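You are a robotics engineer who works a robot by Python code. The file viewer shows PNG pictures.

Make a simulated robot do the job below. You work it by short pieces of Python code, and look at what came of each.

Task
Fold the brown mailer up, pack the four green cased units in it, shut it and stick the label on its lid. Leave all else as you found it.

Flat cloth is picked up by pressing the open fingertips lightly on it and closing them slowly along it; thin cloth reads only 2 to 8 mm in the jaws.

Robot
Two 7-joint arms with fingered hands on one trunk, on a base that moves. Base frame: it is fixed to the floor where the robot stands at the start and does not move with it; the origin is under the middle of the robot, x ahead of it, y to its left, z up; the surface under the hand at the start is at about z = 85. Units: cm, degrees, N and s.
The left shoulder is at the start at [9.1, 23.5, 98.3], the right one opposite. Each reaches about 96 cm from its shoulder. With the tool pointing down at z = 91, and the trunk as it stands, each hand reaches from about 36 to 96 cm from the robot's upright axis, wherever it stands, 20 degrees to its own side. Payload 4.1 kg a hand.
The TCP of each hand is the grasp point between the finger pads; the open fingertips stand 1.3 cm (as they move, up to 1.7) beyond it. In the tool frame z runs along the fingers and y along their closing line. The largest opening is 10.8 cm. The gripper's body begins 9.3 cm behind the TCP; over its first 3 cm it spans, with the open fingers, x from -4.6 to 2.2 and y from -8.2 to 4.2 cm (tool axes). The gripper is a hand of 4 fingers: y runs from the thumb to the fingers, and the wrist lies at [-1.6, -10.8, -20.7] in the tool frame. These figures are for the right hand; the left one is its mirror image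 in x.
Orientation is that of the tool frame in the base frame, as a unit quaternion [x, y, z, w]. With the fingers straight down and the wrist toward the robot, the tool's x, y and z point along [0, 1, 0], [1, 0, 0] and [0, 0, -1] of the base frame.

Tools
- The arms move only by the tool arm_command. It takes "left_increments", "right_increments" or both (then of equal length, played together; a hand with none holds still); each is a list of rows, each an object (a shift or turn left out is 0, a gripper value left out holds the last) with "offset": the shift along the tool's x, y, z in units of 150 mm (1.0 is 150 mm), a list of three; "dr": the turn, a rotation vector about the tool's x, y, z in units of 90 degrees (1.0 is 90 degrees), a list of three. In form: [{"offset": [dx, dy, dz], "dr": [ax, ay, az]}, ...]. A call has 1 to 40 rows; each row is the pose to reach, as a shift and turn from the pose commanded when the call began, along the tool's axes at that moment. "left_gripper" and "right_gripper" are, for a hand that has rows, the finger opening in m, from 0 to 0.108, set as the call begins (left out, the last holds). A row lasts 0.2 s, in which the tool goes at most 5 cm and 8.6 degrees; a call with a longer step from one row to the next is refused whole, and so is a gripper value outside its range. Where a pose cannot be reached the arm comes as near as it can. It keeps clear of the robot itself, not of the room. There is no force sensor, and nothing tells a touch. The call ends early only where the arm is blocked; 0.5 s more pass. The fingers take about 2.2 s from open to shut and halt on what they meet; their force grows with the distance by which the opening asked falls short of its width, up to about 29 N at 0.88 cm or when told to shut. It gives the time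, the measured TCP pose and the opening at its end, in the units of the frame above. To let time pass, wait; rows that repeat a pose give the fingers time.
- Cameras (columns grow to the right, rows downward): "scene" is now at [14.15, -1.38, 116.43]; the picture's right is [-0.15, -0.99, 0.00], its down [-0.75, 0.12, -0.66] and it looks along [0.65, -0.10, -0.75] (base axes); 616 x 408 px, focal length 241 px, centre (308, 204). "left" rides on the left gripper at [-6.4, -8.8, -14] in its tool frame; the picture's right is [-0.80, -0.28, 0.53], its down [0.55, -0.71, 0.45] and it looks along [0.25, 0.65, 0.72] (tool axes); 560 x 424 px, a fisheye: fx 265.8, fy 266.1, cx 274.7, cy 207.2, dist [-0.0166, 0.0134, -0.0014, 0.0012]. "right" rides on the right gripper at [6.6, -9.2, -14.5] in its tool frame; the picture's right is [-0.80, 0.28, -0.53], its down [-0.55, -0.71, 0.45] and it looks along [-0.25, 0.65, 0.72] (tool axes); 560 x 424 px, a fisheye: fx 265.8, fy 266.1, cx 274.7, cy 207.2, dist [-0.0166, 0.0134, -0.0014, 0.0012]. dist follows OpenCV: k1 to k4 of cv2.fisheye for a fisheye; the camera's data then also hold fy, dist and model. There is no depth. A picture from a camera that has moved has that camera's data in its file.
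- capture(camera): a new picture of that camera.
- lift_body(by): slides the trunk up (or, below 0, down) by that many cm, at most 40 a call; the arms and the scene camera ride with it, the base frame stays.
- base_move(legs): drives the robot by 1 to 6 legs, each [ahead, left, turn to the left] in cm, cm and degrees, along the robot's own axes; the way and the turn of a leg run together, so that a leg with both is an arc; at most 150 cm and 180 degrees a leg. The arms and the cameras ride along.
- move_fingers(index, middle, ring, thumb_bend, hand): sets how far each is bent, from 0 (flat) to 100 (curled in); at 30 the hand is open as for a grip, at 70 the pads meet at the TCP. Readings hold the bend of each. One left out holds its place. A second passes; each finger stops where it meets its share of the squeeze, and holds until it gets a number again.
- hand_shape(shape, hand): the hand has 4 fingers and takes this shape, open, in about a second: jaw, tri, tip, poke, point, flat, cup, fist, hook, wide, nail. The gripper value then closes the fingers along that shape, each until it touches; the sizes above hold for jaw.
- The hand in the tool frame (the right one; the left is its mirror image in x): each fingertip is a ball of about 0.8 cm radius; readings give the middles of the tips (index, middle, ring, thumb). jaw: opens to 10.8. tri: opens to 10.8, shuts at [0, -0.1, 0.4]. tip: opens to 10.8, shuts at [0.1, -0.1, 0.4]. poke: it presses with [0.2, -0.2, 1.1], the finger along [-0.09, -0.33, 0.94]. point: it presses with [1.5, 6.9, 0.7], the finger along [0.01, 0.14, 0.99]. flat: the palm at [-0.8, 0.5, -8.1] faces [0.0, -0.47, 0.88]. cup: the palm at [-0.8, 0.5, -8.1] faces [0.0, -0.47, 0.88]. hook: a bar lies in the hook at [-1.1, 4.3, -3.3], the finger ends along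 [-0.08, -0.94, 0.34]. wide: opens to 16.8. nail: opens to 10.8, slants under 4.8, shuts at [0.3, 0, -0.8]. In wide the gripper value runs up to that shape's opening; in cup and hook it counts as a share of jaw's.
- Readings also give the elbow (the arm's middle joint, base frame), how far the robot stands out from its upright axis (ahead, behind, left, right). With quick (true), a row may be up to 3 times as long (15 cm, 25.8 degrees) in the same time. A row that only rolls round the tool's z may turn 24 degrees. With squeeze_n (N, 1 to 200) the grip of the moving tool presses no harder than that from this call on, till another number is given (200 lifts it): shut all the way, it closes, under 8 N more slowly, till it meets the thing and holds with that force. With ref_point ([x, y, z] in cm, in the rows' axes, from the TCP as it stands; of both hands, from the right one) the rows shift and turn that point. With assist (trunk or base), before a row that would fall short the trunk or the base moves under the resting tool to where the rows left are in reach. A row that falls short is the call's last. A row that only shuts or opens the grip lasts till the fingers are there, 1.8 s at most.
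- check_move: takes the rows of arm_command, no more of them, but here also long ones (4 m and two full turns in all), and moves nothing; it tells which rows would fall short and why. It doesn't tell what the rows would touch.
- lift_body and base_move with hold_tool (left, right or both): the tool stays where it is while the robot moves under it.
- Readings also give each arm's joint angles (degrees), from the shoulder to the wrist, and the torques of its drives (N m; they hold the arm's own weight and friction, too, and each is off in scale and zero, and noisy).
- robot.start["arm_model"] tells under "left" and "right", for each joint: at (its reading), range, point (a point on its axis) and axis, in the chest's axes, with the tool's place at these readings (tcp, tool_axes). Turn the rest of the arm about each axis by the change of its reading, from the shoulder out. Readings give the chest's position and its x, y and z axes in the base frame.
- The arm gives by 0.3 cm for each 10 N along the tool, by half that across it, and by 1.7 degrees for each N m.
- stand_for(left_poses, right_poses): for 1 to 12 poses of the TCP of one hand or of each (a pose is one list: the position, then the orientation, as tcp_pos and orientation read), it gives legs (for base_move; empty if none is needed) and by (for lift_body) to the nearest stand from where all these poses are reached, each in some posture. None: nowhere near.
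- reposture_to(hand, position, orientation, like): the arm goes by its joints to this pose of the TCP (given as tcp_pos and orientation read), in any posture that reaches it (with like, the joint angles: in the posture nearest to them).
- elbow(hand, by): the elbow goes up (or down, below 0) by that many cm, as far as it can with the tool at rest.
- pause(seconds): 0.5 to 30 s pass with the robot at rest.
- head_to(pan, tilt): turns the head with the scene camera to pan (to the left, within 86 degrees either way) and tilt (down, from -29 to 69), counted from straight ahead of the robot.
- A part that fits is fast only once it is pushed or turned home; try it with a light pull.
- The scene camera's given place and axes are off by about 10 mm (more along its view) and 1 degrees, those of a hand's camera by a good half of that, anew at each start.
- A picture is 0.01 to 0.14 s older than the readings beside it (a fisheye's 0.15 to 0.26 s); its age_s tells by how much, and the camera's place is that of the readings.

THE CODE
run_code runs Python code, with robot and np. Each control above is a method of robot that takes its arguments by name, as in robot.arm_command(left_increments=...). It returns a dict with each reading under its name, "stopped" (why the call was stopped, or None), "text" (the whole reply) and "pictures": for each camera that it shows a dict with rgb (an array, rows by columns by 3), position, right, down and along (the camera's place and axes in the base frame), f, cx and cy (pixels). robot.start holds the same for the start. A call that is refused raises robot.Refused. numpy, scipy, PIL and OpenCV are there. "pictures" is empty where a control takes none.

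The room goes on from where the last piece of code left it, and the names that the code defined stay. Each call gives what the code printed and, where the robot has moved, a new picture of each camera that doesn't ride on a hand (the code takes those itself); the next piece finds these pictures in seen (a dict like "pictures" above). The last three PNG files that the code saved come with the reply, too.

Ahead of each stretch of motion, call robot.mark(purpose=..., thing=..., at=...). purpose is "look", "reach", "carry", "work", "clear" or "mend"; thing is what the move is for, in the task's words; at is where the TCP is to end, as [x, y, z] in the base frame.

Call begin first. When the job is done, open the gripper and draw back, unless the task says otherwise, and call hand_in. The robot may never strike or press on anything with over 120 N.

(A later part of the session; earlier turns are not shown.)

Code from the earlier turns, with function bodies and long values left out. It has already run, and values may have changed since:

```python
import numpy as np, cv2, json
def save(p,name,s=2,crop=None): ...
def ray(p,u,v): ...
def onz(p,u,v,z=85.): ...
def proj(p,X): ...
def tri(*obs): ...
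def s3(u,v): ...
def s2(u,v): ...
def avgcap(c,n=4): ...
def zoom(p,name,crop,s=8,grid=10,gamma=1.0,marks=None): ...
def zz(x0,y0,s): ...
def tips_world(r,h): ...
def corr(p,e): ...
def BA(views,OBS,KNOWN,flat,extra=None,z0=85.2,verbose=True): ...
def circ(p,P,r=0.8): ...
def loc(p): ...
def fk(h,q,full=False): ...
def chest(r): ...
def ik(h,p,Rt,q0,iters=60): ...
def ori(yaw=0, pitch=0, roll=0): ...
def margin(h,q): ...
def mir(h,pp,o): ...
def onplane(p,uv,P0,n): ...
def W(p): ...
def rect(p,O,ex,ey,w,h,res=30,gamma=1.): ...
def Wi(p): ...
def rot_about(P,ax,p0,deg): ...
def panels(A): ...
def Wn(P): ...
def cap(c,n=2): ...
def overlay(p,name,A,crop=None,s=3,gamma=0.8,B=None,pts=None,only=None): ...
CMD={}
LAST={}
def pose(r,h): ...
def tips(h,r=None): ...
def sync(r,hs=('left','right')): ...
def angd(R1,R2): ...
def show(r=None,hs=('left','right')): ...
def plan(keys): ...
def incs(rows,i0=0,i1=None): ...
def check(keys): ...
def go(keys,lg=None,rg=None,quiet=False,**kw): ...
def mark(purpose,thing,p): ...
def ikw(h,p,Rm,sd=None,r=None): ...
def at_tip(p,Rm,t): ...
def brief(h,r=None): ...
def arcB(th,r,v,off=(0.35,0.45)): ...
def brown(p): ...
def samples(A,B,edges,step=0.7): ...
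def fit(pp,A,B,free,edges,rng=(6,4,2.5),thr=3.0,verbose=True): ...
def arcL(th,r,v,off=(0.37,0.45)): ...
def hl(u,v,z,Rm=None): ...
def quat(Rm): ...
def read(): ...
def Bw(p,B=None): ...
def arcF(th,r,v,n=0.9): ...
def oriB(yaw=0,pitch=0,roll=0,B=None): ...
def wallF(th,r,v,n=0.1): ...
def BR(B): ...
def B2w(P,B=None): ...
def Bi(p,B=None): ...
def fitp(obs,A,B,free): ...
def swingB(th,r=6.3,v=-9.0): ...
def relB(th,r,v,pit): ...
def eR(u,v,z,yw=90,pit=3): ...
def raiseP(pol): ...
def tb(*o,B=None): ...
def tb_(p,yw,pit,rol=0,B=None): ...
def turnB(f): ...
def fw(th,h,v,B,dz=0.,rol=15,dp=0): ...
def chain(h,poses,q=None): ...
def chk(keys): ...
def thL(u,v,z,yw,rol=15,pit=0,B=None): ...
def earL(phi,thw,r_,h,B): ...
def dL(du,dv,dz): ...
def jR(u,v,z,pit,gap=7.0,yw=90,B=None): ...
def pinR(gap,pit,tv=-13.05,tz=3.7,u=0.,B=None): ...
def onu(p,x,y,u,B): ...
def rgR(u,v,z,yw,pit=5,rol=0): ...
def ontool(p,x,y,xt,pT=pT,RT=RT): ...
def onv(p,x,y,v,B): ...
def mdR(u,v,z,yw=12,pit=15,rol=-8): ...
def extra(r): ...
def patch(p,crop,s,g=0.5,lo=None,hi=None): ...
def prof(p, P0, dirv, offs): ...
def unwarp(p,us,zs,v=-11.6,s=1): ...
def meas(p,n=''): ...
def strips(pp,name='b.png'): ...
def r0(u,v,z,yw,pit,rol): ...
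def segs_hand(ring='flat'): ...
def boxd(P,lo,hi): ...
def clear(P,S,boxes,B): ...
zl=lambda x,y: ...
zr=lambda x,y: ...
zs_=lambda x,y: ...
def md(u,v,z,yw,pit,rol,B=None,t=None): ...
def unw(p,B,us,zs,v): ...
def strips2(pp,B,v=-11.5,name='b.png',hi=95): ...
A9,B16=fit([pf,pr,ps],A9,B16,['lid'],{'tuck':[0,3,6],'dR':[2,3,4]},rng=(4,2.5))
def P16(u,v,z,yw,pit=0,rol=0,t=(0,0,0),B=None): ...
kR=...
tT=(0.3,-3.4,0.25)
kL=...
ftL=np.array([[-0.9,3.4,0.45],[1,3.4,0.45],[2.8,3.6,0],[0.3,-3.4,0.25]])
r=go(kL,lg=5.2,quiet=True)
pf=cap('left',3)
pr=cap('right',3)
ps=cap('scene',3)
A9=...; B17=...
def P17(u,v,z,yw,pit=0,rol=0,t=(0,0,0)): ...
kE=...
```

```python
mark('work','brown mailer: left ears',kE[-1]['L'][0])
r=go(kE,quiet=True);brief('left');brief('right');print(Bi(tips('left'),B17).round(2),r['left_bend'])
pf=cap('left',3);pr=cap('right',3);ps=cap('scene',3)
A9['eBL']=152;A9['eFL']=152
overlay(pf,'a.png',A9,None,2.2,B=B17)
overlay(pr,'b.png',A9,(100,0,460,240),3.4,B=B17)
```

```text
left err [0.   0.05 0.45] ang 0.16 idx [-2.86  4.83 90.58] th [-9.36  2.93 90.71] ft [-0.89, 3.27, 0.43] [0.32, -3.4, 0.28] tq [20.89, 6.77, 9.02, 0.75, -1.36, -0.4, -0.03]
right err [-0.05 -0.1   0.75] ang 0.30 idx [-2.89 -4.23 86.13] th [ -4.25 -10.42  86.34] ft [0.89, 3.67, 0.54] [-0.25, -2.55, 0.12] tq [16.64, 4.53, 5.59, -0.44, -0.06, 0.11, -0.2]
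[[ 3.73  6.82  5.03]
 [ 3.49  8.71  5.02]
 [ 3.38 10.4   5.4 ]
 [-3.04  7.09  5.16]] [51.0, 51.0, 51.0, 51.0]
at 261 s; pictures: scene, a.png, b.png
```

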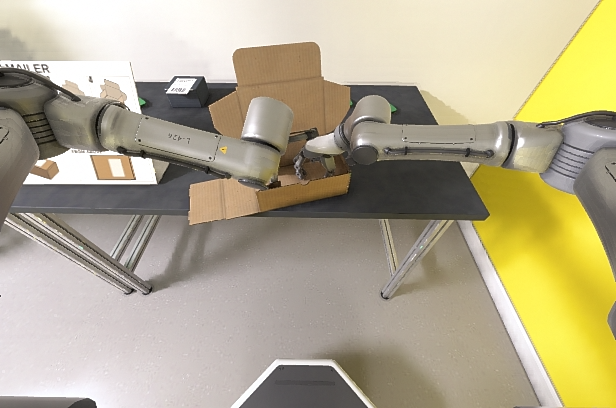

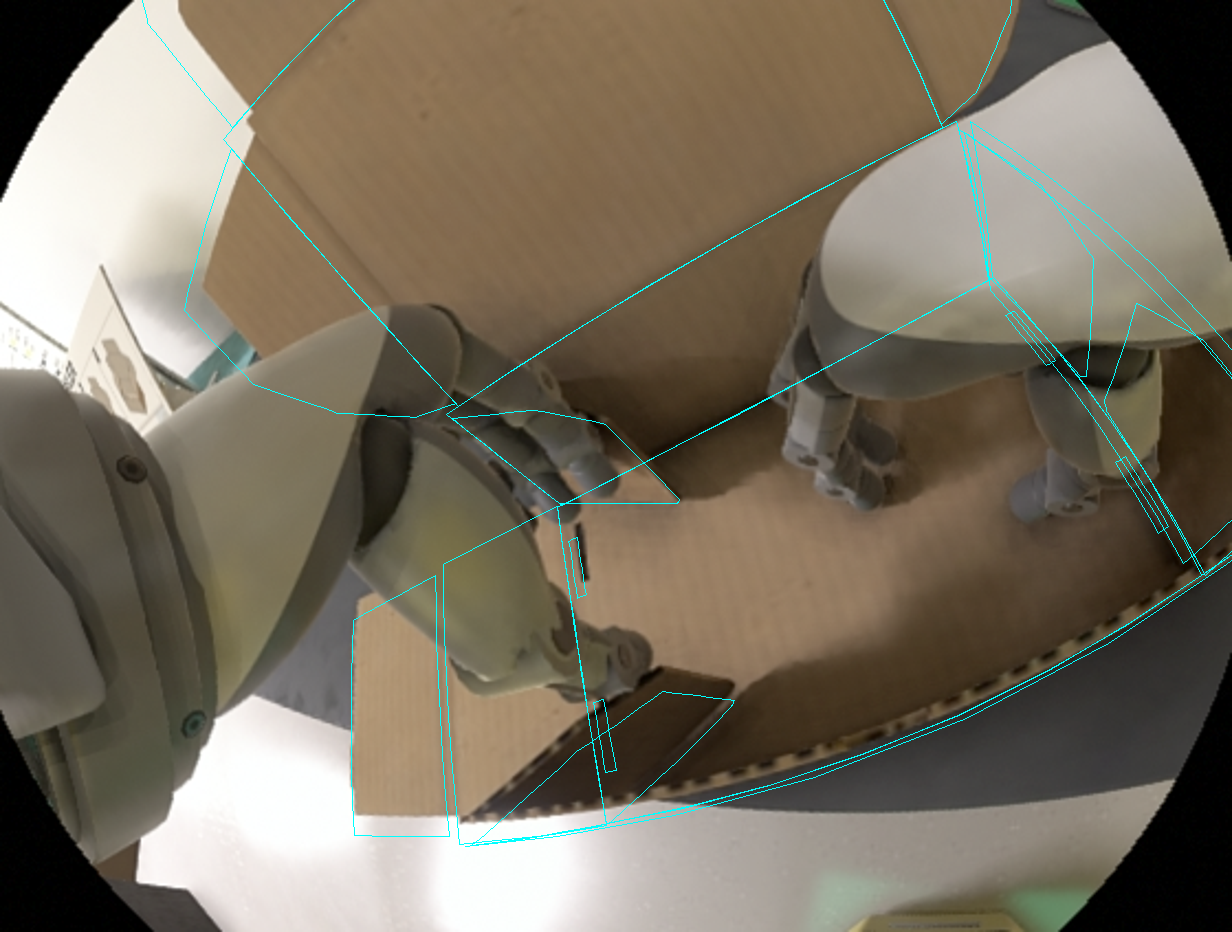

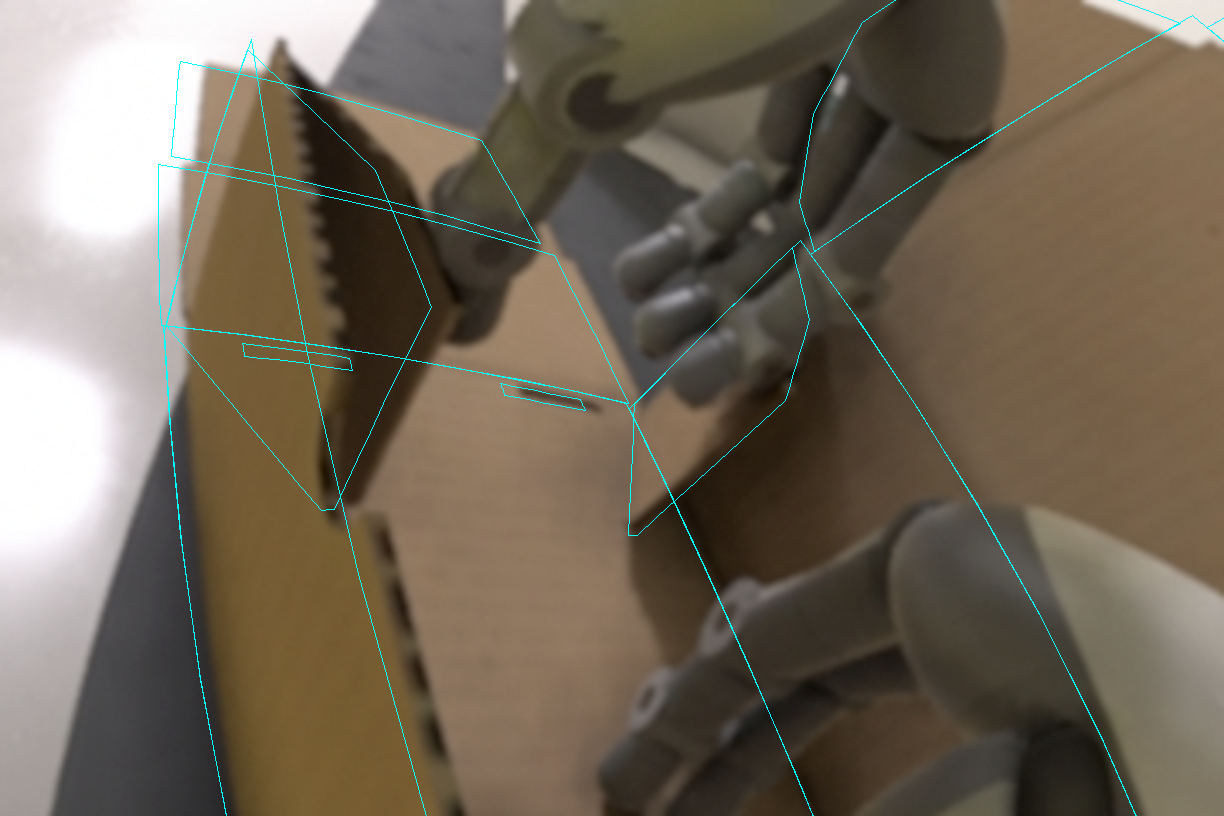

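```python
A9,B18=fit([pf,pr,ps],A9,B17,['u','v','yaw'],{'SL':[0,2],'IL':[0,1,2],'slotL1':[0,1,2,3]},rng=(7,4,2.5))
A9,B18=fit([pf,pr],A9,B18,['eFL','eBL','F'],{'eFL':[2,3,4],'eBL':[2],'F':[1]},rng=(5,3))
BOX=B18
tF=(1.0,2.1,0.55)
def fl(u,v,z,pit,yw=-90,B=None): return P16(u,v,z,yw,pit,0,tF,B=B or BOX)
def raiseL(pol):
    u,v,z=raiseP(pol);return (np.interp(pol,[45,100],[-5.0,-2.4]),-v,z)
k1=[{'L':P17(0.5,6.8,5.0,8),'n':3},{'L':P16(0.0,14.5,6.0,0,0,0,B=B18),'s':3},{'L':P16(-2.5,23,8,-35,14,0,B=B18),'s':3.5},{'L':fl(-5,32,4,38,-70),'s':3.5}]
k2=[{'L':fl(-5,31.5,-3.5,50,-90),'s':3},{'L':fl(-5,26,-5.8,50),'s':3}]
k3=[{'L':fl(*raiseL(p),50),'s':2.5} for p in (0,15,30,45,60,75,88)]
k4=[{'L':fl(-2.4,v,z,p),'s':1.5} for v,z,p in [(10.6,13.4,48),(8.6,12.5,46),(7.1,10.9,42),(6.5,9.4,38),(6.4,8.3,34),(6.9,7.0,26),(8.5,5.5,11),(10.2,5.0,-3)]]
print([np.round(raiseL(p),1).tolist() for p in (0,15,30,45,60,75,88)])
chain('left',[k['L'] for k in k1+k2+k3+k4]);print(chk(k1+k2),)
```

```text
{'u': -3.94, 'v': -2.75, 'yaw': 16.88} n [61, 69, 59] med 0.38
{'eFL': 152.37, 'eBL': 147.95, 'F': 85.96} n [39, 39] med 0.2
[[-5.0, 25.2, -3.6], [-5.0, 24.8, 0.1], [-5.0, 23.4, 3.6], [-5.0, 21.8, 7.5], [-4.3, 19.5, 10.8], [-3.6, 16.2, 12.6], [-3.0, 13.2, 13.4]]
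l [-5.9  3.8 90.6] [ 83.  45. -93. 122.  49. -92. 126.] 0.0 0.0 elb [-22.  33. 120.] wr [-13.   2. 107.] d 48.2
l [-8.2 11.1 91.6] [ 74.  59. -87. 132.  41. -87. 112.] 0.0 0.0 elb [-28.  42. 118.] wr [-16.  10. 108.] d 43.5
l [-13.   18.5  93.6] [ 53.  86. -80. 141.  12. -49.  85.] 0.0 0.0 elb [-44.  53. 119.] wr [-23.  24. 108.] d 36.6
l [-20.   27.4  88.7] [-16.  69. -11. 110. -30.  33.  82.] 0.0 0.0 elb [-64.  53. 103.] wr [-28.  41.  97.] d 44.4
l [-19.3  27.4  80.8] [  1.  60. -29.  82. -20.  67.  61.] 0.0 0.0 elb [-56.  50.  97.] wr [-23.  44.  86.] d 55.3
l [-17.7  22.1  78.5] [  5.  57. -36.  83. -19.  60.  58.] 0.0 0.0 elb [-54.  49.  95.] wr [-21.  39.  83.] d 55.3
l [-17.5  21.3  80.7] [  6.  60. -38.  88. -17.  57.  58.] 0.0 0.0 elb [-54.  50.  97.] wr [-21.  38.  85.] d 53.8
l [-17.4  20.9  84.4] [  7.  64. -38.  94. -14.  53.  60.] 0.0 0.0 elb [-53.  51. 100.] wr [-21.  38.  89.] d 51.6
l [-17.   19.6  87.9] [  8.  67. -38.  99. -12.  49.  62.] 0.0 0.0 elb [-53.  52. 101.] wr [-20.  37.  93.] d 49.6
l [-16.5  18.1  91.8] [ 10.  70. -38. 104. -10.  45.  65.] 0.0 0.0 elb [-52.  53. 103.] wr [-20.  35.  97.] d 47.5
l [-15.2  16.1  95.1] [ 15.  71. -39. 107. -10.  41.  68.] 0.0 0.0 elb [-50.  53. 105.] wr [-19.  33. 100.] d 46.5
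l [-13.6  13.2  96.9] [ 21.  70. -42. 108. -10.  36.  71.] 0.0 0.0 elb [-48.  52. 105.] wr [-17.  30. 102.] d 46.2
l [-12.1  10.4  97.7] [ 26.  68. -46. 108. -11.  33.  73.] 0.0 0.0 elb [-45.  51. 105.] wr [-16.  27. 102.] d 46.5
l [-10.8   8.1  97.8] [ 32.  67. -51. 108. -12.  29.  75.] 0.0 0.0 elb [-43.  51. 105.] wr [-14.  25. 103.] d 47.0
l [-10.2   6.3  96.9] [ 35.  66. -55. 108. -13.  26.  76.] 0.0 0.0 elb [-41.  50. 106.] wr [-14.  23. 103.] d 47.3
l [-9.8  4.9 95.5] [ 41.  66. -61. 107. -14.  23.  78.] 0.0 0.0 elb [-39.  49. 107.] wr [-13.  21. 103.] d 47.6
l [-9.7  4.4 94.1] [ 45.  66. -67. 107. -16.  21.  80.] 0.0 0.0 elb [-38.  49. 108.] wr [-13.  20. 102.] d 47.8
l [-9.6  4.4 93.1] [ 50.  67. -73. 107. -18.  20.  83.] 0.0 0.0 elb [-37.  49. 110.] wr [-13.  20. 102.] d 47.9
l [-9.8  4.9 92.1] [ 61.  69. -84. 107. -23.  18.  92.] 0.0 0.0 elb [-35.  48. 115.] wr [-12.  19. 103.] d 47.6
l [-10.3   6.5  91.2] [  80.   69. -102.  105.  -38.   20.  114.] 0.0 0.0 elb [-31.  46. 122.] wr [-12.  17. 106.] d 47.4
l [-10.8   8.   91.2] [  91.   65. -109.  102.  -55.   29.  137.] 0.0 0.0 elb [-29.  42. 127.] wr [-11.  15. 108.] d 47.6
OK
at 261 s; pictures: scene
```

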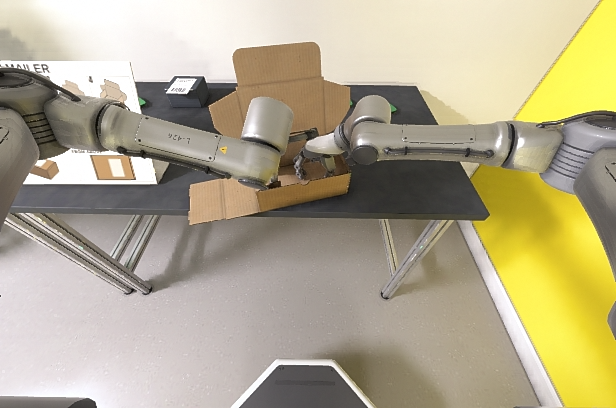

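```python
k1[0]={'L':P16(0.55,6.8,5.0,8,B=B18),'n':2}
mark('reach','brown mailer: left side wall',k2[-1]['L'][0])
r=go(k1,lg=5.8,quiet=True);brief('left');print(r['left_joint angles'])
r=robot.move_fingers(index=58,middle=58,ring=100,thumb_bend=27,hand='left');LAST['r']=r
print(r['left_bend'],r['left_fingertips'])
pf=cap('left',3);pr=cap('right',3);ps=cap('scene',3)
A9['eBL']=84;A9['eFL']=84
A9,B19=fit([pf,pr,ps],A9,B18,['u','v','yaw'],{'SL':[0,2],'IL':[0,1,2],'slotL1':[0,1,2,3]},rng=(5,2.5))
overlay(pf,'a.png',A9,None,2.2,B=B19)
overlay(pr,'b.png',A9,(100,0,460,240),3.4,B=B19)
overlay(ps,'c.png',A9,(150,100,400,250),5,B=B19)
```

```text
left err [ 0.07 -0.29  0.46] ang 0.37 idx [-18.79  24.1   91.09] th [-21.36  29.55  86.64] ft [-0.9, 3.65, 0.39] [0.32, -3.74, 0.26] tq [5.03, 16.32, 8.08, 4.9, 1.17, -0.21, 0.0]
[-15.7, 60.0, -1.7, 108.2, -47.8, 40.7, 96.4]
[57.0, 57.0, 78.0, 32.0] [[-0.78, 2.5, 0.43], [1.01, 2.44, 0.39], [2.7, -0.89, -1.73], [0.8, -6.3, 0.09]]
{'u': -3.95, 'v': -2.73, 'yaw': 17.09} n [58, 41, 75] med 0.5
at 267 s; pictures: scene, a.png, b.png, c.png
```

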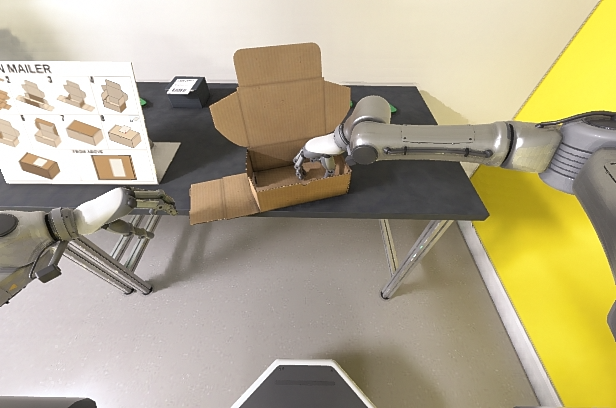

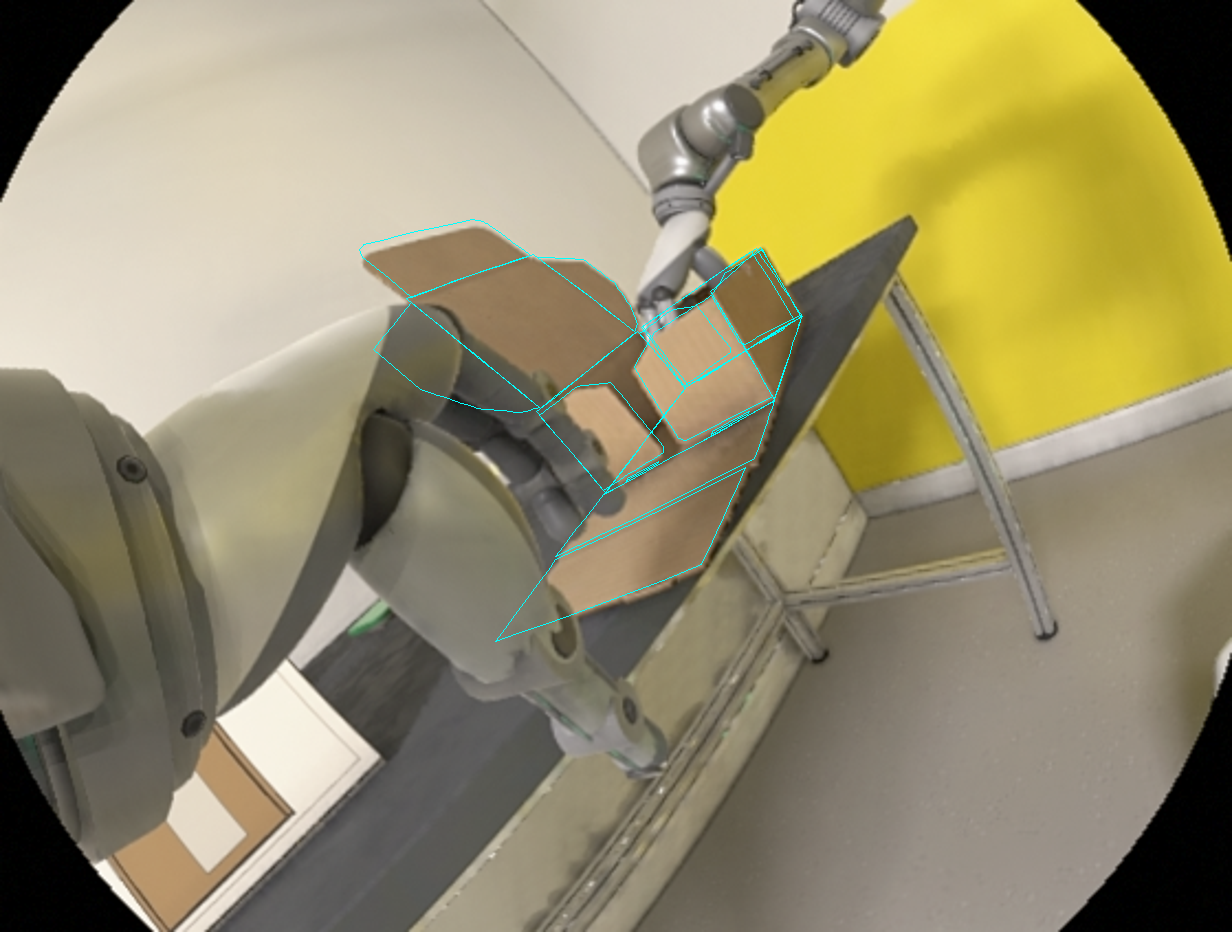

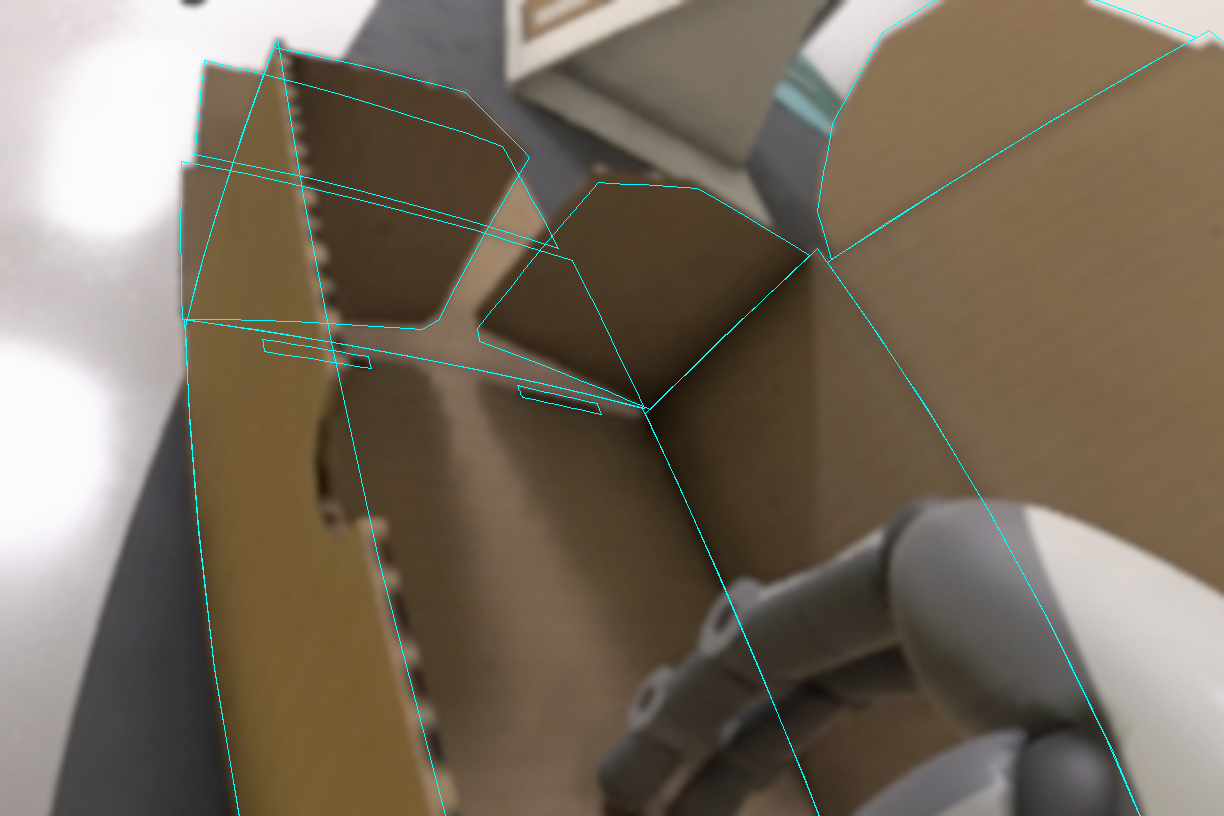

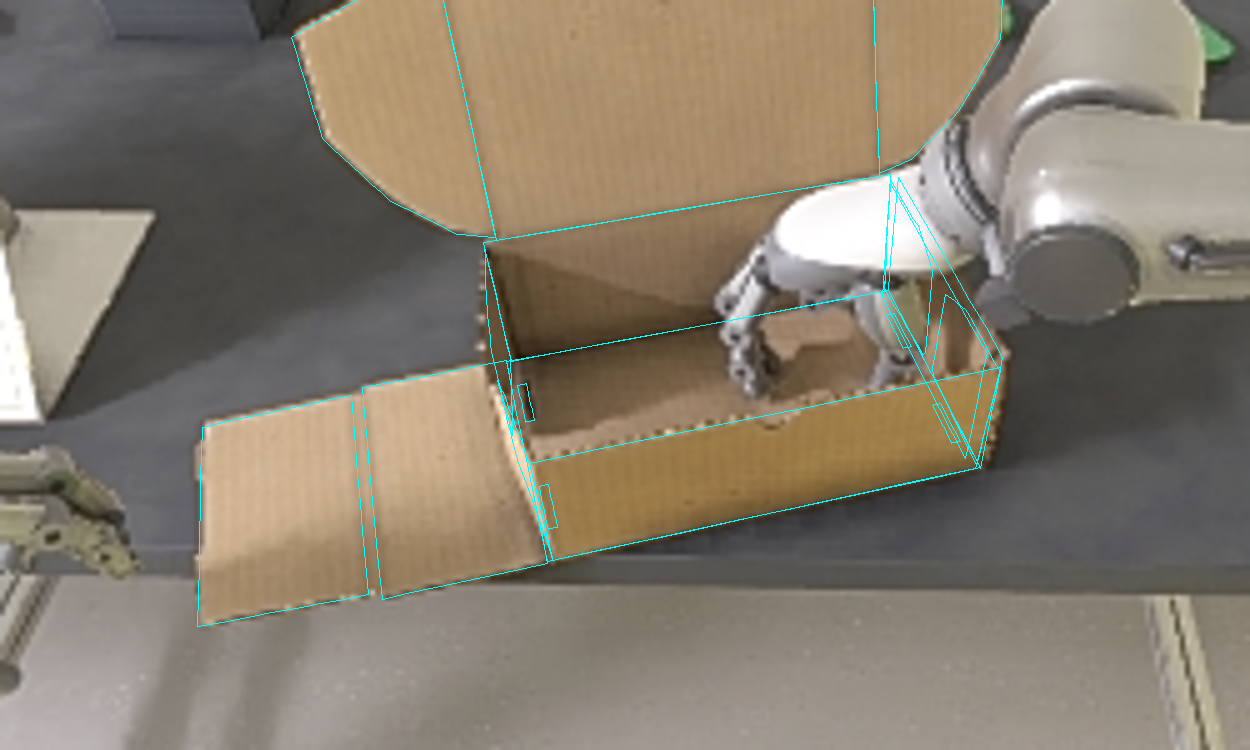

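```python
BOX=B19
k2=[{'L':fl(-5.1,31.8,-3.5,50,-76),'s':3},{'L':fl(-5.1,26.3,-5.8,50,-78),'s':3}]
k3=[{'L':fl(*raiseL(p),50,np.interp(p,[0,60],[-78,-90])),'s':2.5} for p in (0,15,30,45,60,75,88)]
c=chk(k2+k3);print(c)
if c=='OK':
    mark('work','brown mailer: left side wall',k3[-1]['L'][0])
    r=go(k2+k3,quiet=True);brief('left');brief('right');print(r['left_joint angles'],r['left_bend']);print(Bi(tips('left'),BOX).round(2))
    pf=cap('left',3);pr=cap('right',3);ps=cap('scene',3)
    A9.update(eBL=90,eFL=90,SL=88,IL=0)
    overlay(pf,'a.png',A9,None,2.2,B=B19)
    overlay(pr,'b.png',A9,(100,0,460,240),3.4,B=B19)
    overlay(ps,'c.png',A9,(150,100,400,250),5,B=B19)
```

```text
OK
left err [-0.31  0.03  0.33] ang 0.36 idx [-12.72   8.19  99.79] th [-12.88  14.47  93.16] ft [-0.93, 2.66, 0.5] [0.8, -6.3, 0.09] tq [14.32, 12.63, 8.33, 4.36, 1.13, -0.22, 0.06]
right err [0.15 0.02 0.64] ang 0.36 idx [-2.69 -4.11 86.01] th [ -3.99 -10.27  86.29] ft [0.89, 3.67, 0.54] [-0.28, -2.5, 0.08] tq [16.57, 4.48, 5.43, 0.16, -0.02, 0.11, -0.16]
[15.9, 50.9, -19.7, 103.0, -47.2, 46.2, 102.8] [56.0, 59.0, 100.0, 32.0]
[[-5.17 13.02 14.24]
 [-3.61 13.32 13.86]
 [-1.52 21.   16.12]
 [-3.48 19.07  7.61]]
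at 272 s; pictures: scene, a.png, b.png, c.png
```

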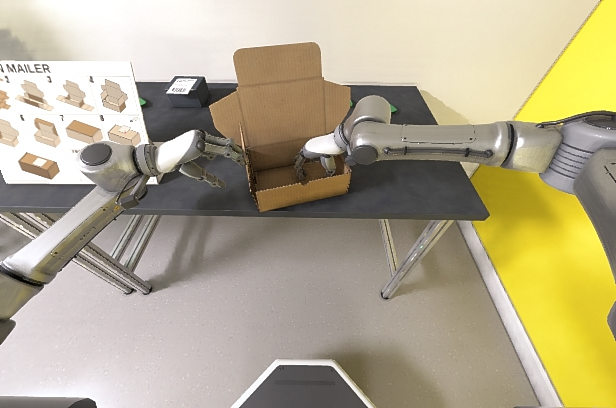

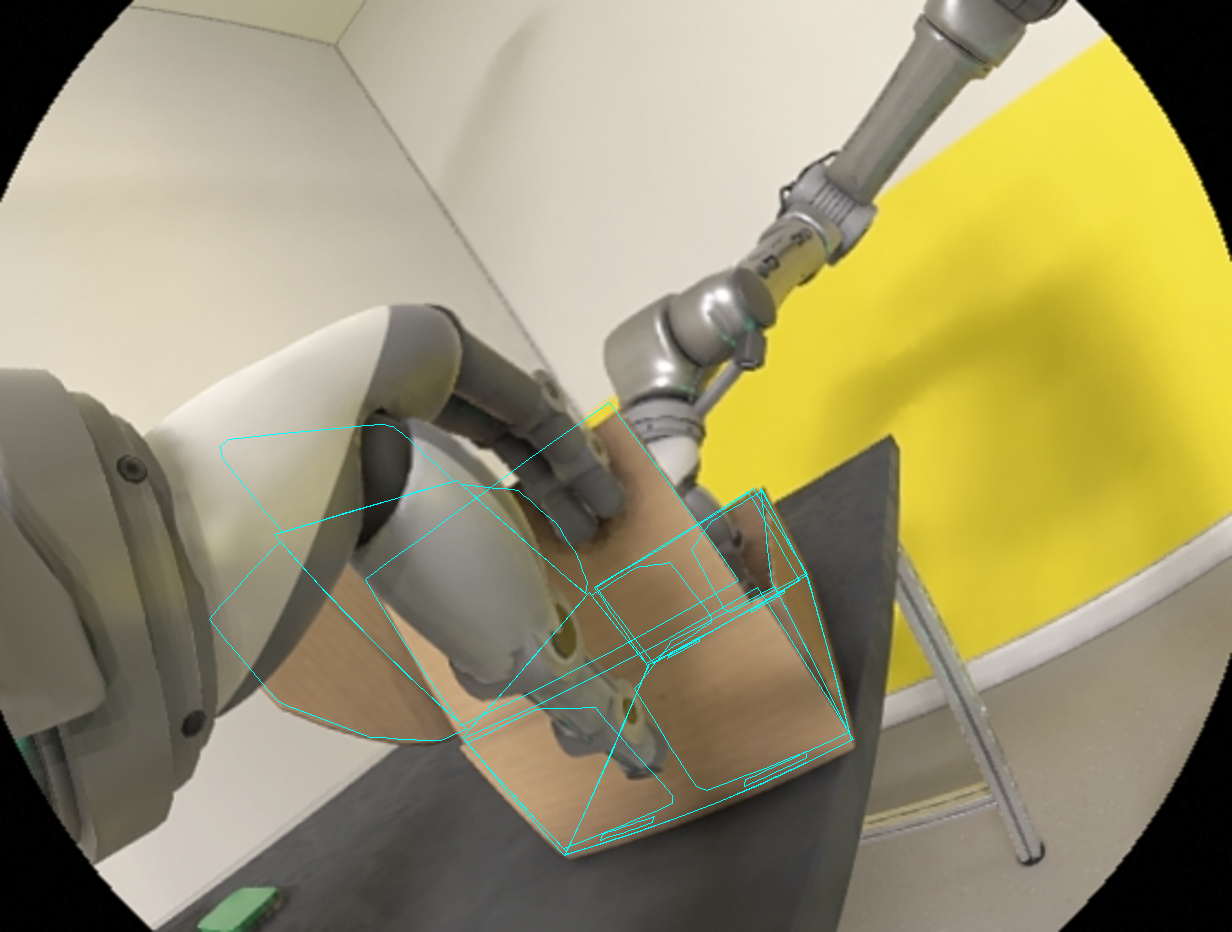

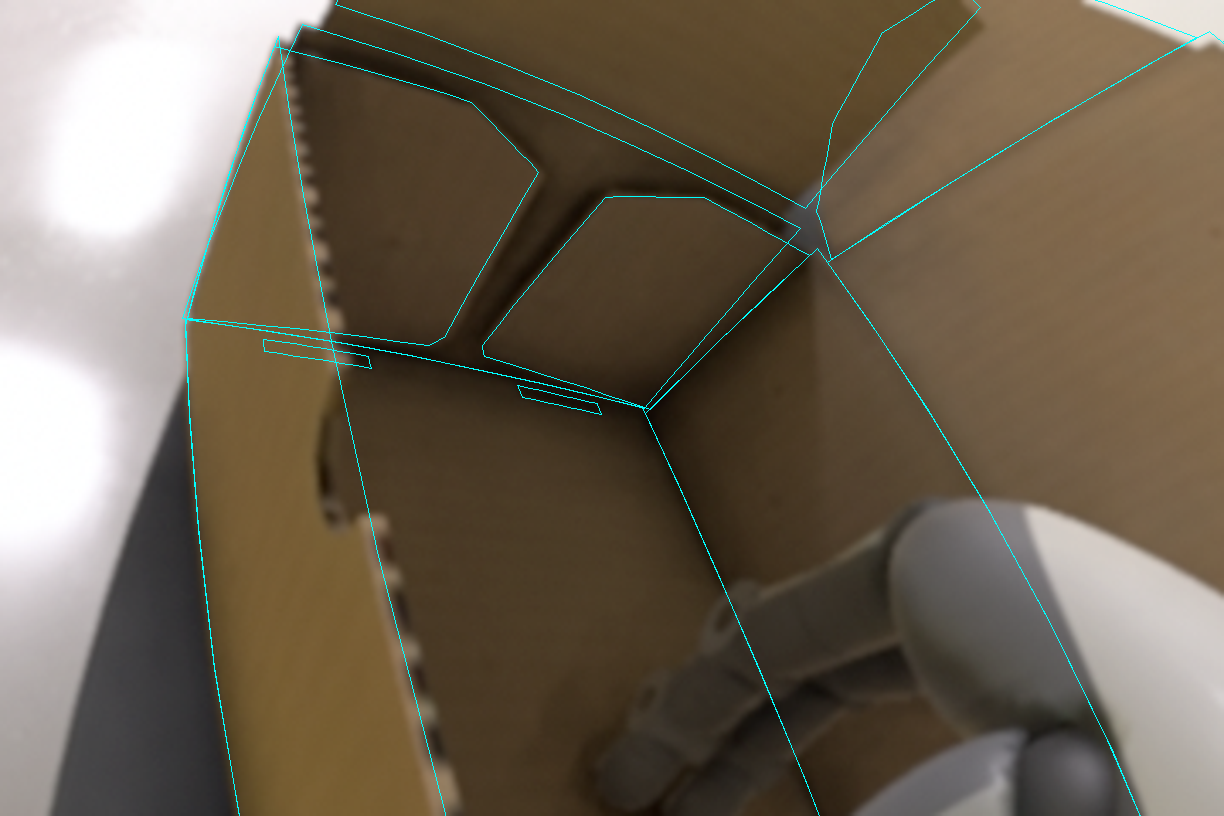

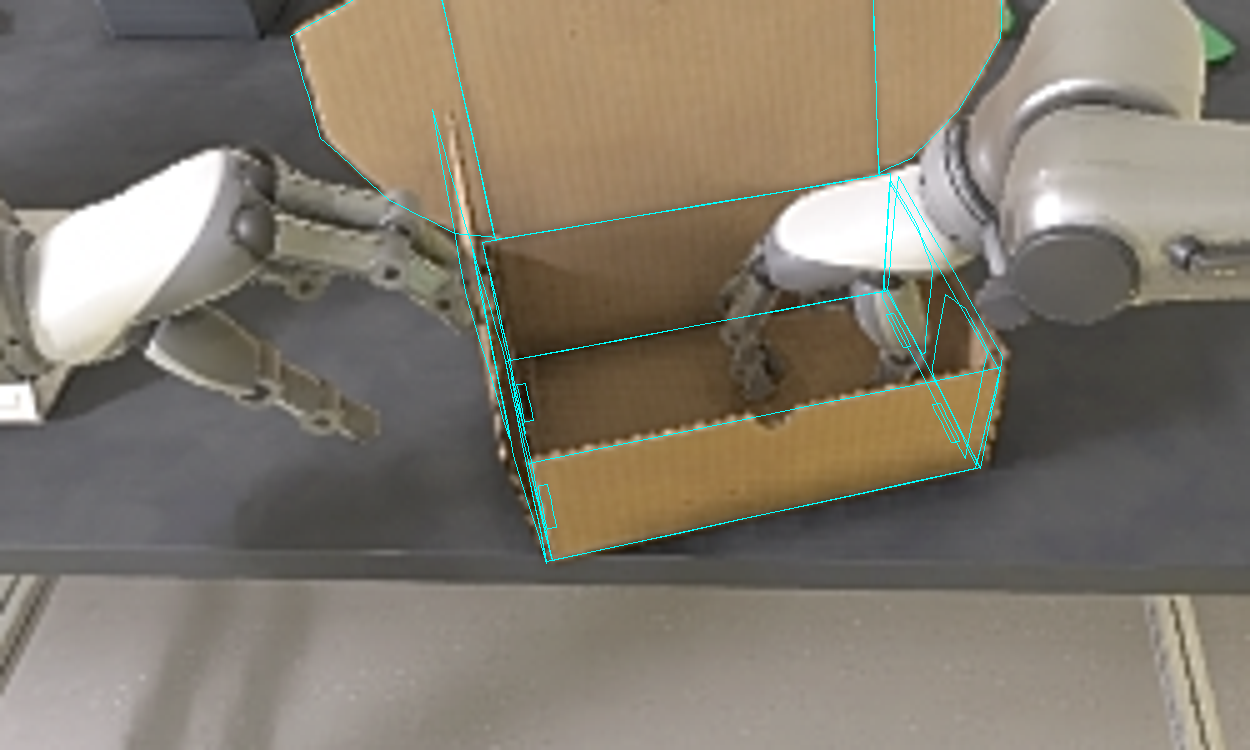

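```python
tF=(1.0,2.35,0.5)
k4=[{'L':fl(-2.0,v,z-0.3,p),'s':1.5} for v,z,p in [(10.6,13.4,48),(8.6,12.5,46),(7.1,10.9,42),(6.5,9.4,38),(6.4,8.3,34),(6.9,7.0,26)]]
k5=[{'L':fl(-2.0,v,z-0.3,p),'s':1.0,'a':5} for v,z,p in [(8.5,5.6,11),(10.0,5.1,-3)]]
c=chk(k4+k5);print(c)
if c=='OK':
    mark('work','brown mailer: left inner wall',k4[-1]['L'][0])
    r=go(k4,quiet=True);brief('left');brief('right');print(r['left_joint angles'],r['left_bend']);print(Bi(tips('left'),BOX).round(2))
    pf=cap('left',3);pr=cap('right',3);ps=cap('scene',3)
    A9.update(SL=90,IL=120)
    overlay(pr,'b.png',A9,(100,0,460,240),3.4,B=B19)
    overlay(ps,'c.png',A9,(150,100,400,250),5,B=B19)
```

```text
OK
left err [-0.13 -0.1   0.57] ang 0.27 idx [-9.83  2.47 93.04] th [-10.53  10.71  89.39] ft [-0.94, 2.57, 0.36] [0.8, -6.3, 0.09] tq [16.86, 11.37, 8.44, 2.83, 0.84, -0.06, -0.04]
right err [0.1  0.01 0.67] ang 0.43 idx [-2.73 -4.13 86.04] th [ -4.18 -10.24  86.32] ft [0.89, 3.67, 0.54] [-0.14, -2.51, 0.07] tq [16.44, 4.54, 5.4, -0.05, 0.02, 0.04, -0.2]
[36.8, 56.8, -42.5, 100.0, -68.0, 41.0, 126.1] [57.0, 57.0, 100.0, 32.0]
[[-4.09  6.7   7.49]
 [-2.56  6.76  7.26]
 [-0.42 13.06 12.4 ]
 [-2.34 14.79  3.84]]
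at 274 s; pictures: scene, b.png, c.png
```

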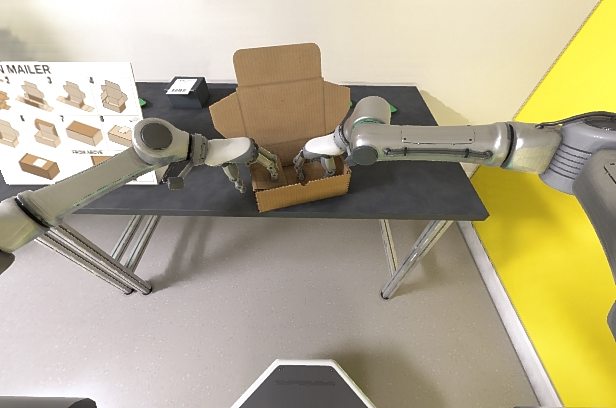

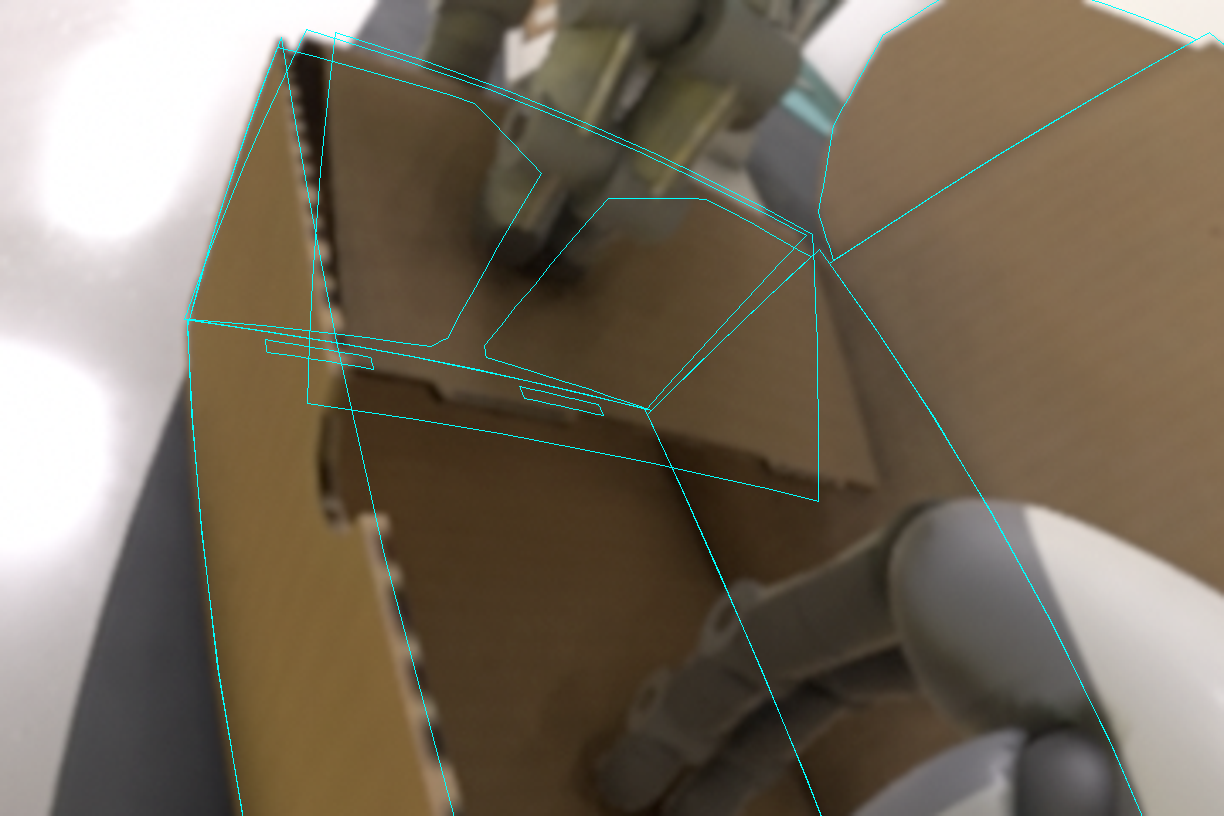

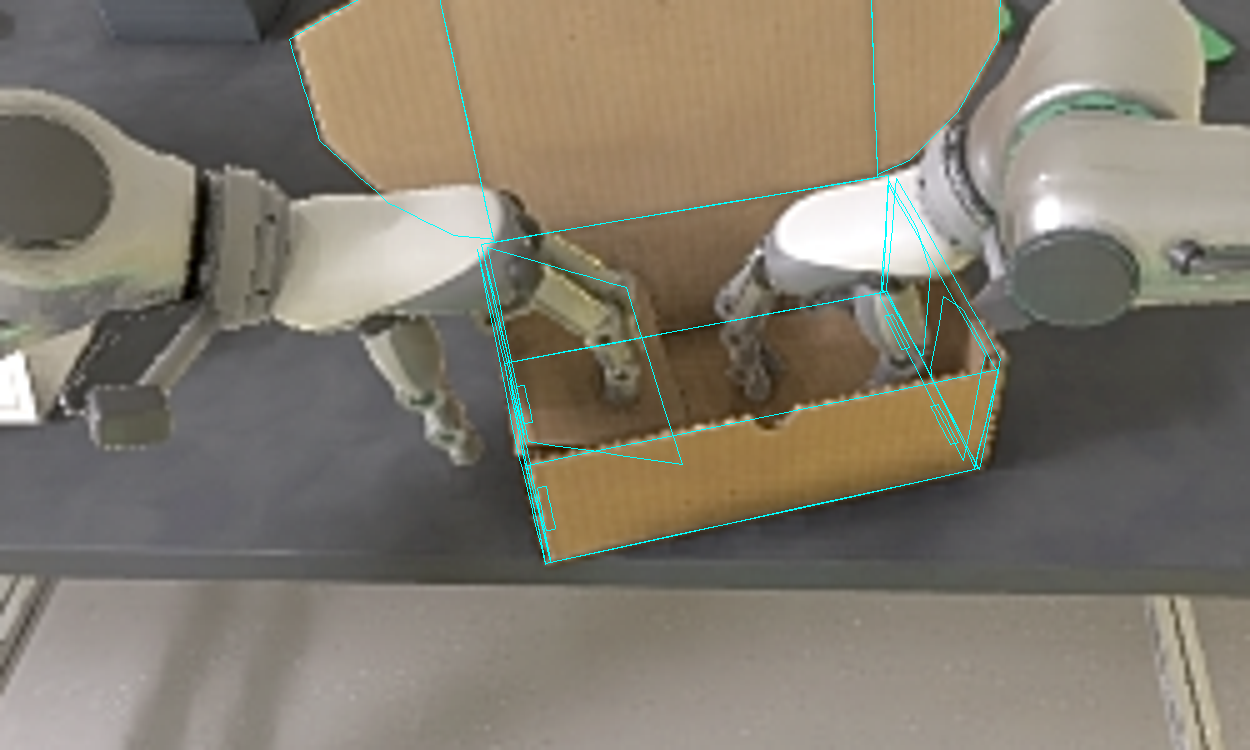

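```python
k5=[{'L':fl(-2.0,v,z-0.45,p),'s':1.0,'a':6} for v,z,p in [(7.6,6.1,18),(8.6,5.5,10),(10.1,5.1,-3)]]
print(chk(k5))
mark('work','brown mailer: left inner wall',k5[-1]['L'][0])
r=go(k5[:2],quiet=True);brief('left');print(Bi(tips('left'),BOX).round(2))
e=pose(r,'left')[0]-CMD['left'][0]
if np.linalg.norm(e-[0,0,0.5])<0.45 and r['left_fingertips'][1][1]<3.1:
    r=go(k5[2:],quiet=True);brief('left');print(Bi(tips('left'),BOX).round(2))
brief('right');print(r['left_joint angles'],r['left_bend'],r['left_fingertips'])
pf=cap('left',3);pr=cap('right',3);ps=cap('scene',3)
A9.update(SL=90,IL=175)
overlay(pr,'b.png',A9,(100,0,460,240),3.4,B=B19)
overlay(ps,'c.png',A9,(150,100,400,250),5,B=B19)
```

```text
OK
left err [-0.14 -0.05  0.48] ang 0.02 idx [-10.18   4.19  91.17] th [-11.25  13.    89.98] ft [-0.77, 2.51, 0.43] [0.8, -6.3, 0.09] tq [18.21, 12.23, 9.19, 0.63, 0.81, -0.08, 0.1]
[[-3.92  8.45  5.62]
 [-2.51  8.35  5.49]
 [-0.39 13.15 12.17]
 [-2.35 17.18  4.43]]
left err [-0.05 -0.09  0.3 ] ang 0.32 idx [-10.5    5.47  90.53] th [-11.63  14.42  91.33] ft [-0.78, 2.61, 0.46] [0.8, -6.3, 0.09] tq [19.96, 11.71, 10.33, 1.11, 0.94, 0.15, -0.07]
[[-3.85  9.76  4.98]
 [-2.43  9.8   4.87]
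 [-0.32 13.01 12.44]
 [-2.3  18.65  5.78]]
right err [0.04 0.06 0.76] ang 0.26 idx [-2.79 -4.08 86.15] th [-4.2  -9.96 86.4 ] ft [0.89, 3.67, 0.54] [-0.1, -2.28, 0.08] tq [16.41, 6.28, 5.77, -1.12, -0.43, -0.17, -0.34]
[57.9, 60.5, -57.9, 100.0, -84.8, 57.9, 151.8] [56.0, 55.0, 100.0, 32.0] [[-0.78, 2.61, 0.46], [0.64, 2.58, 0.58], [2.76, -0.98, -6.83], [0.8, -6.3, 0.09]]
at 276 s; pictures: scene, b.png, c.png
```

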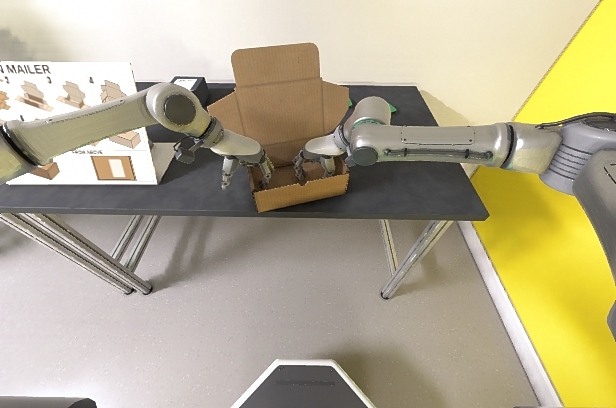

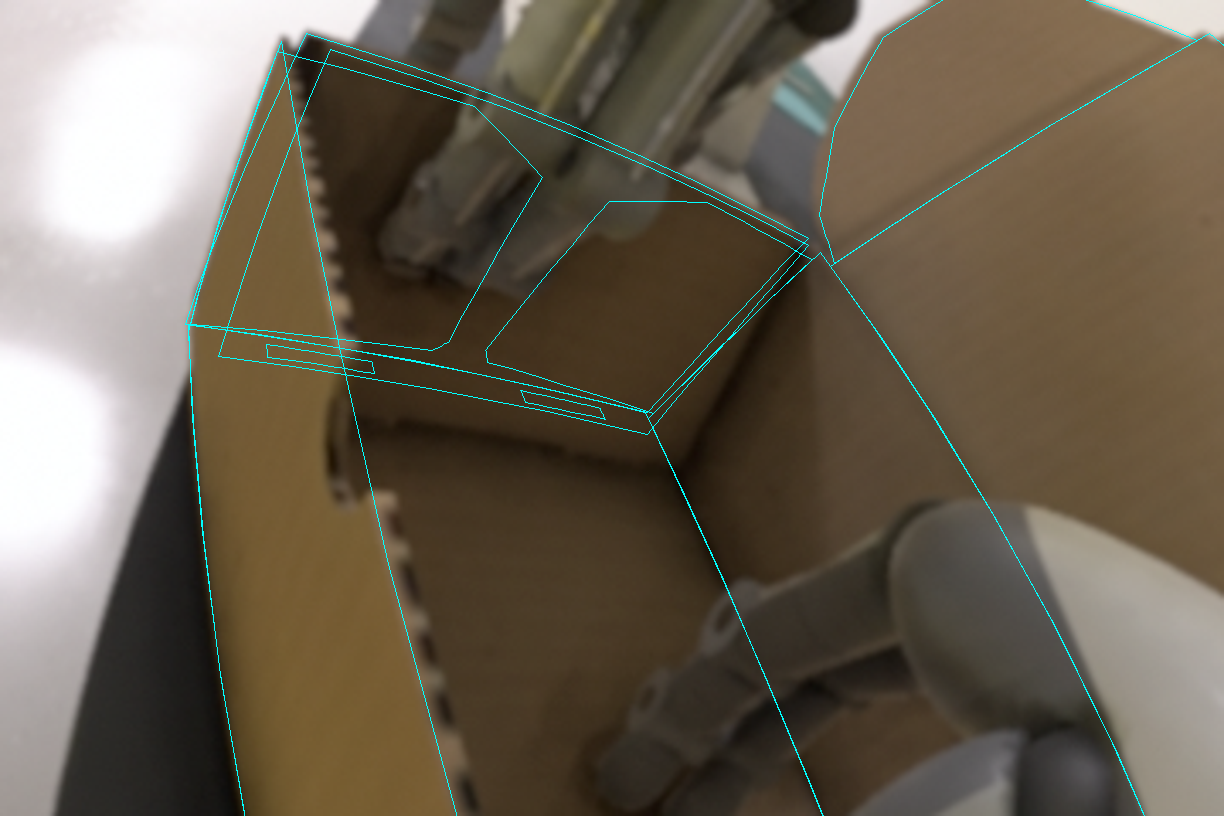

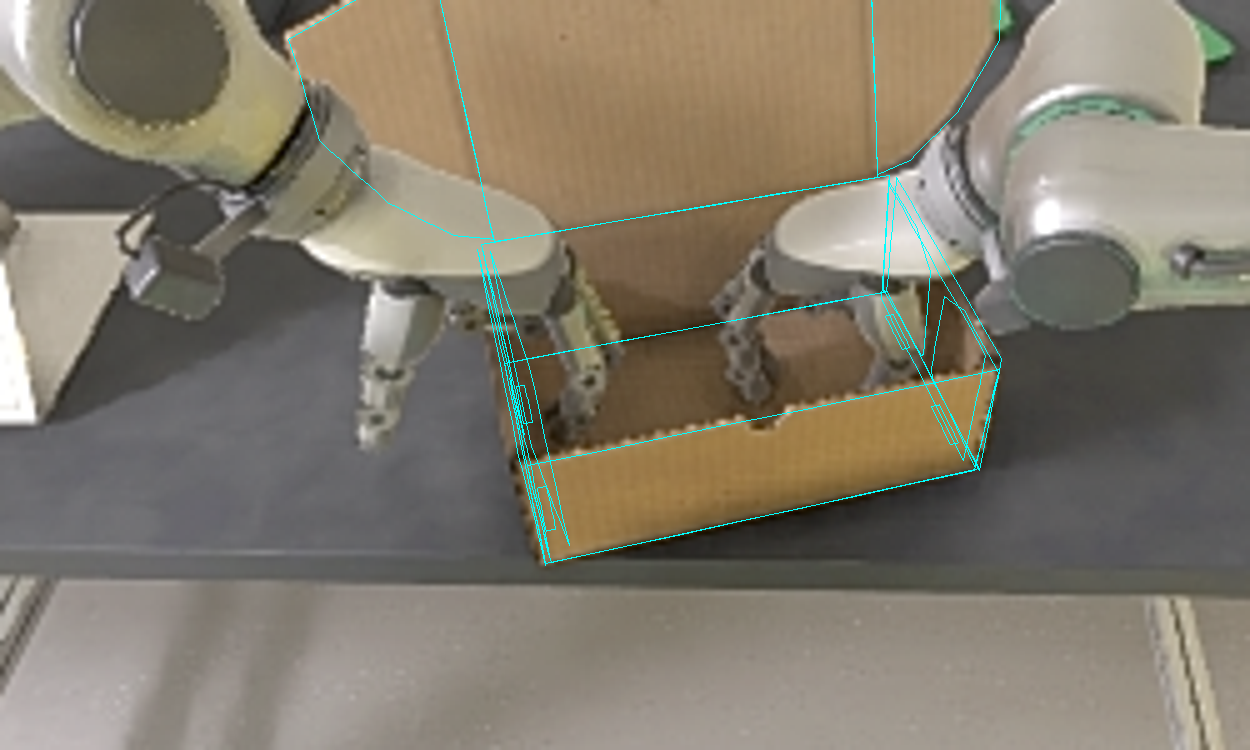

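```python
tWL=(1,0.3,0.4)
r=robot.move_fingers(index=72,middle=72,thumb_bend=69,hand='left');LAST['r']=r
k=[{'L':P16(-2.0,11.95,4.8,-90,-4,0,tWL,B=BOX),'n':6}]
r=go(k,quiet=True,squeeze_n=200);brief('left');print(Bi(tips('left'),BOX).round(2));print(r['left_bend'],r['left_fingertips'])
pr=cap('right',4);ps=cap('scene',3);pf=cap('left',3)
A9.update(IL=180)
overlay(pr,'b.png',None,(160,0,360,160),6,B=B19,gamma=0.6)
overlay(ps,'c.png',None,(215,130,305,220),11,B=B19,pts=tips('left'))
```

```text
left err [0.05 0.03 0.45] ang 0.58 idx [-11.1    6.05  90.45] th [-10.72   9.34  91.05] ft [-1.33, 1.78, 0.64] [0.03, -1.28, 0.25] tq [17.22, 11.33, 8.44, 1.72, 1.22, 0.7, -0.09]
[[-4.26 10.49  4.9 ]
 [-2.08 10.42  4.8 ]
 [-0.24 12.78 12.57]
 [-2.92 13.53  5.5 ]]
[59.0, 59.0, 100.0, 68.0] [[-1.33, 1.78, 0.64], [0.85, 1.87, 0.76], [2.76, -0.98, -6.83], [0.03, -1.28, 0.25]]
at 279 s; pictures: scene, b.png, c.png
```

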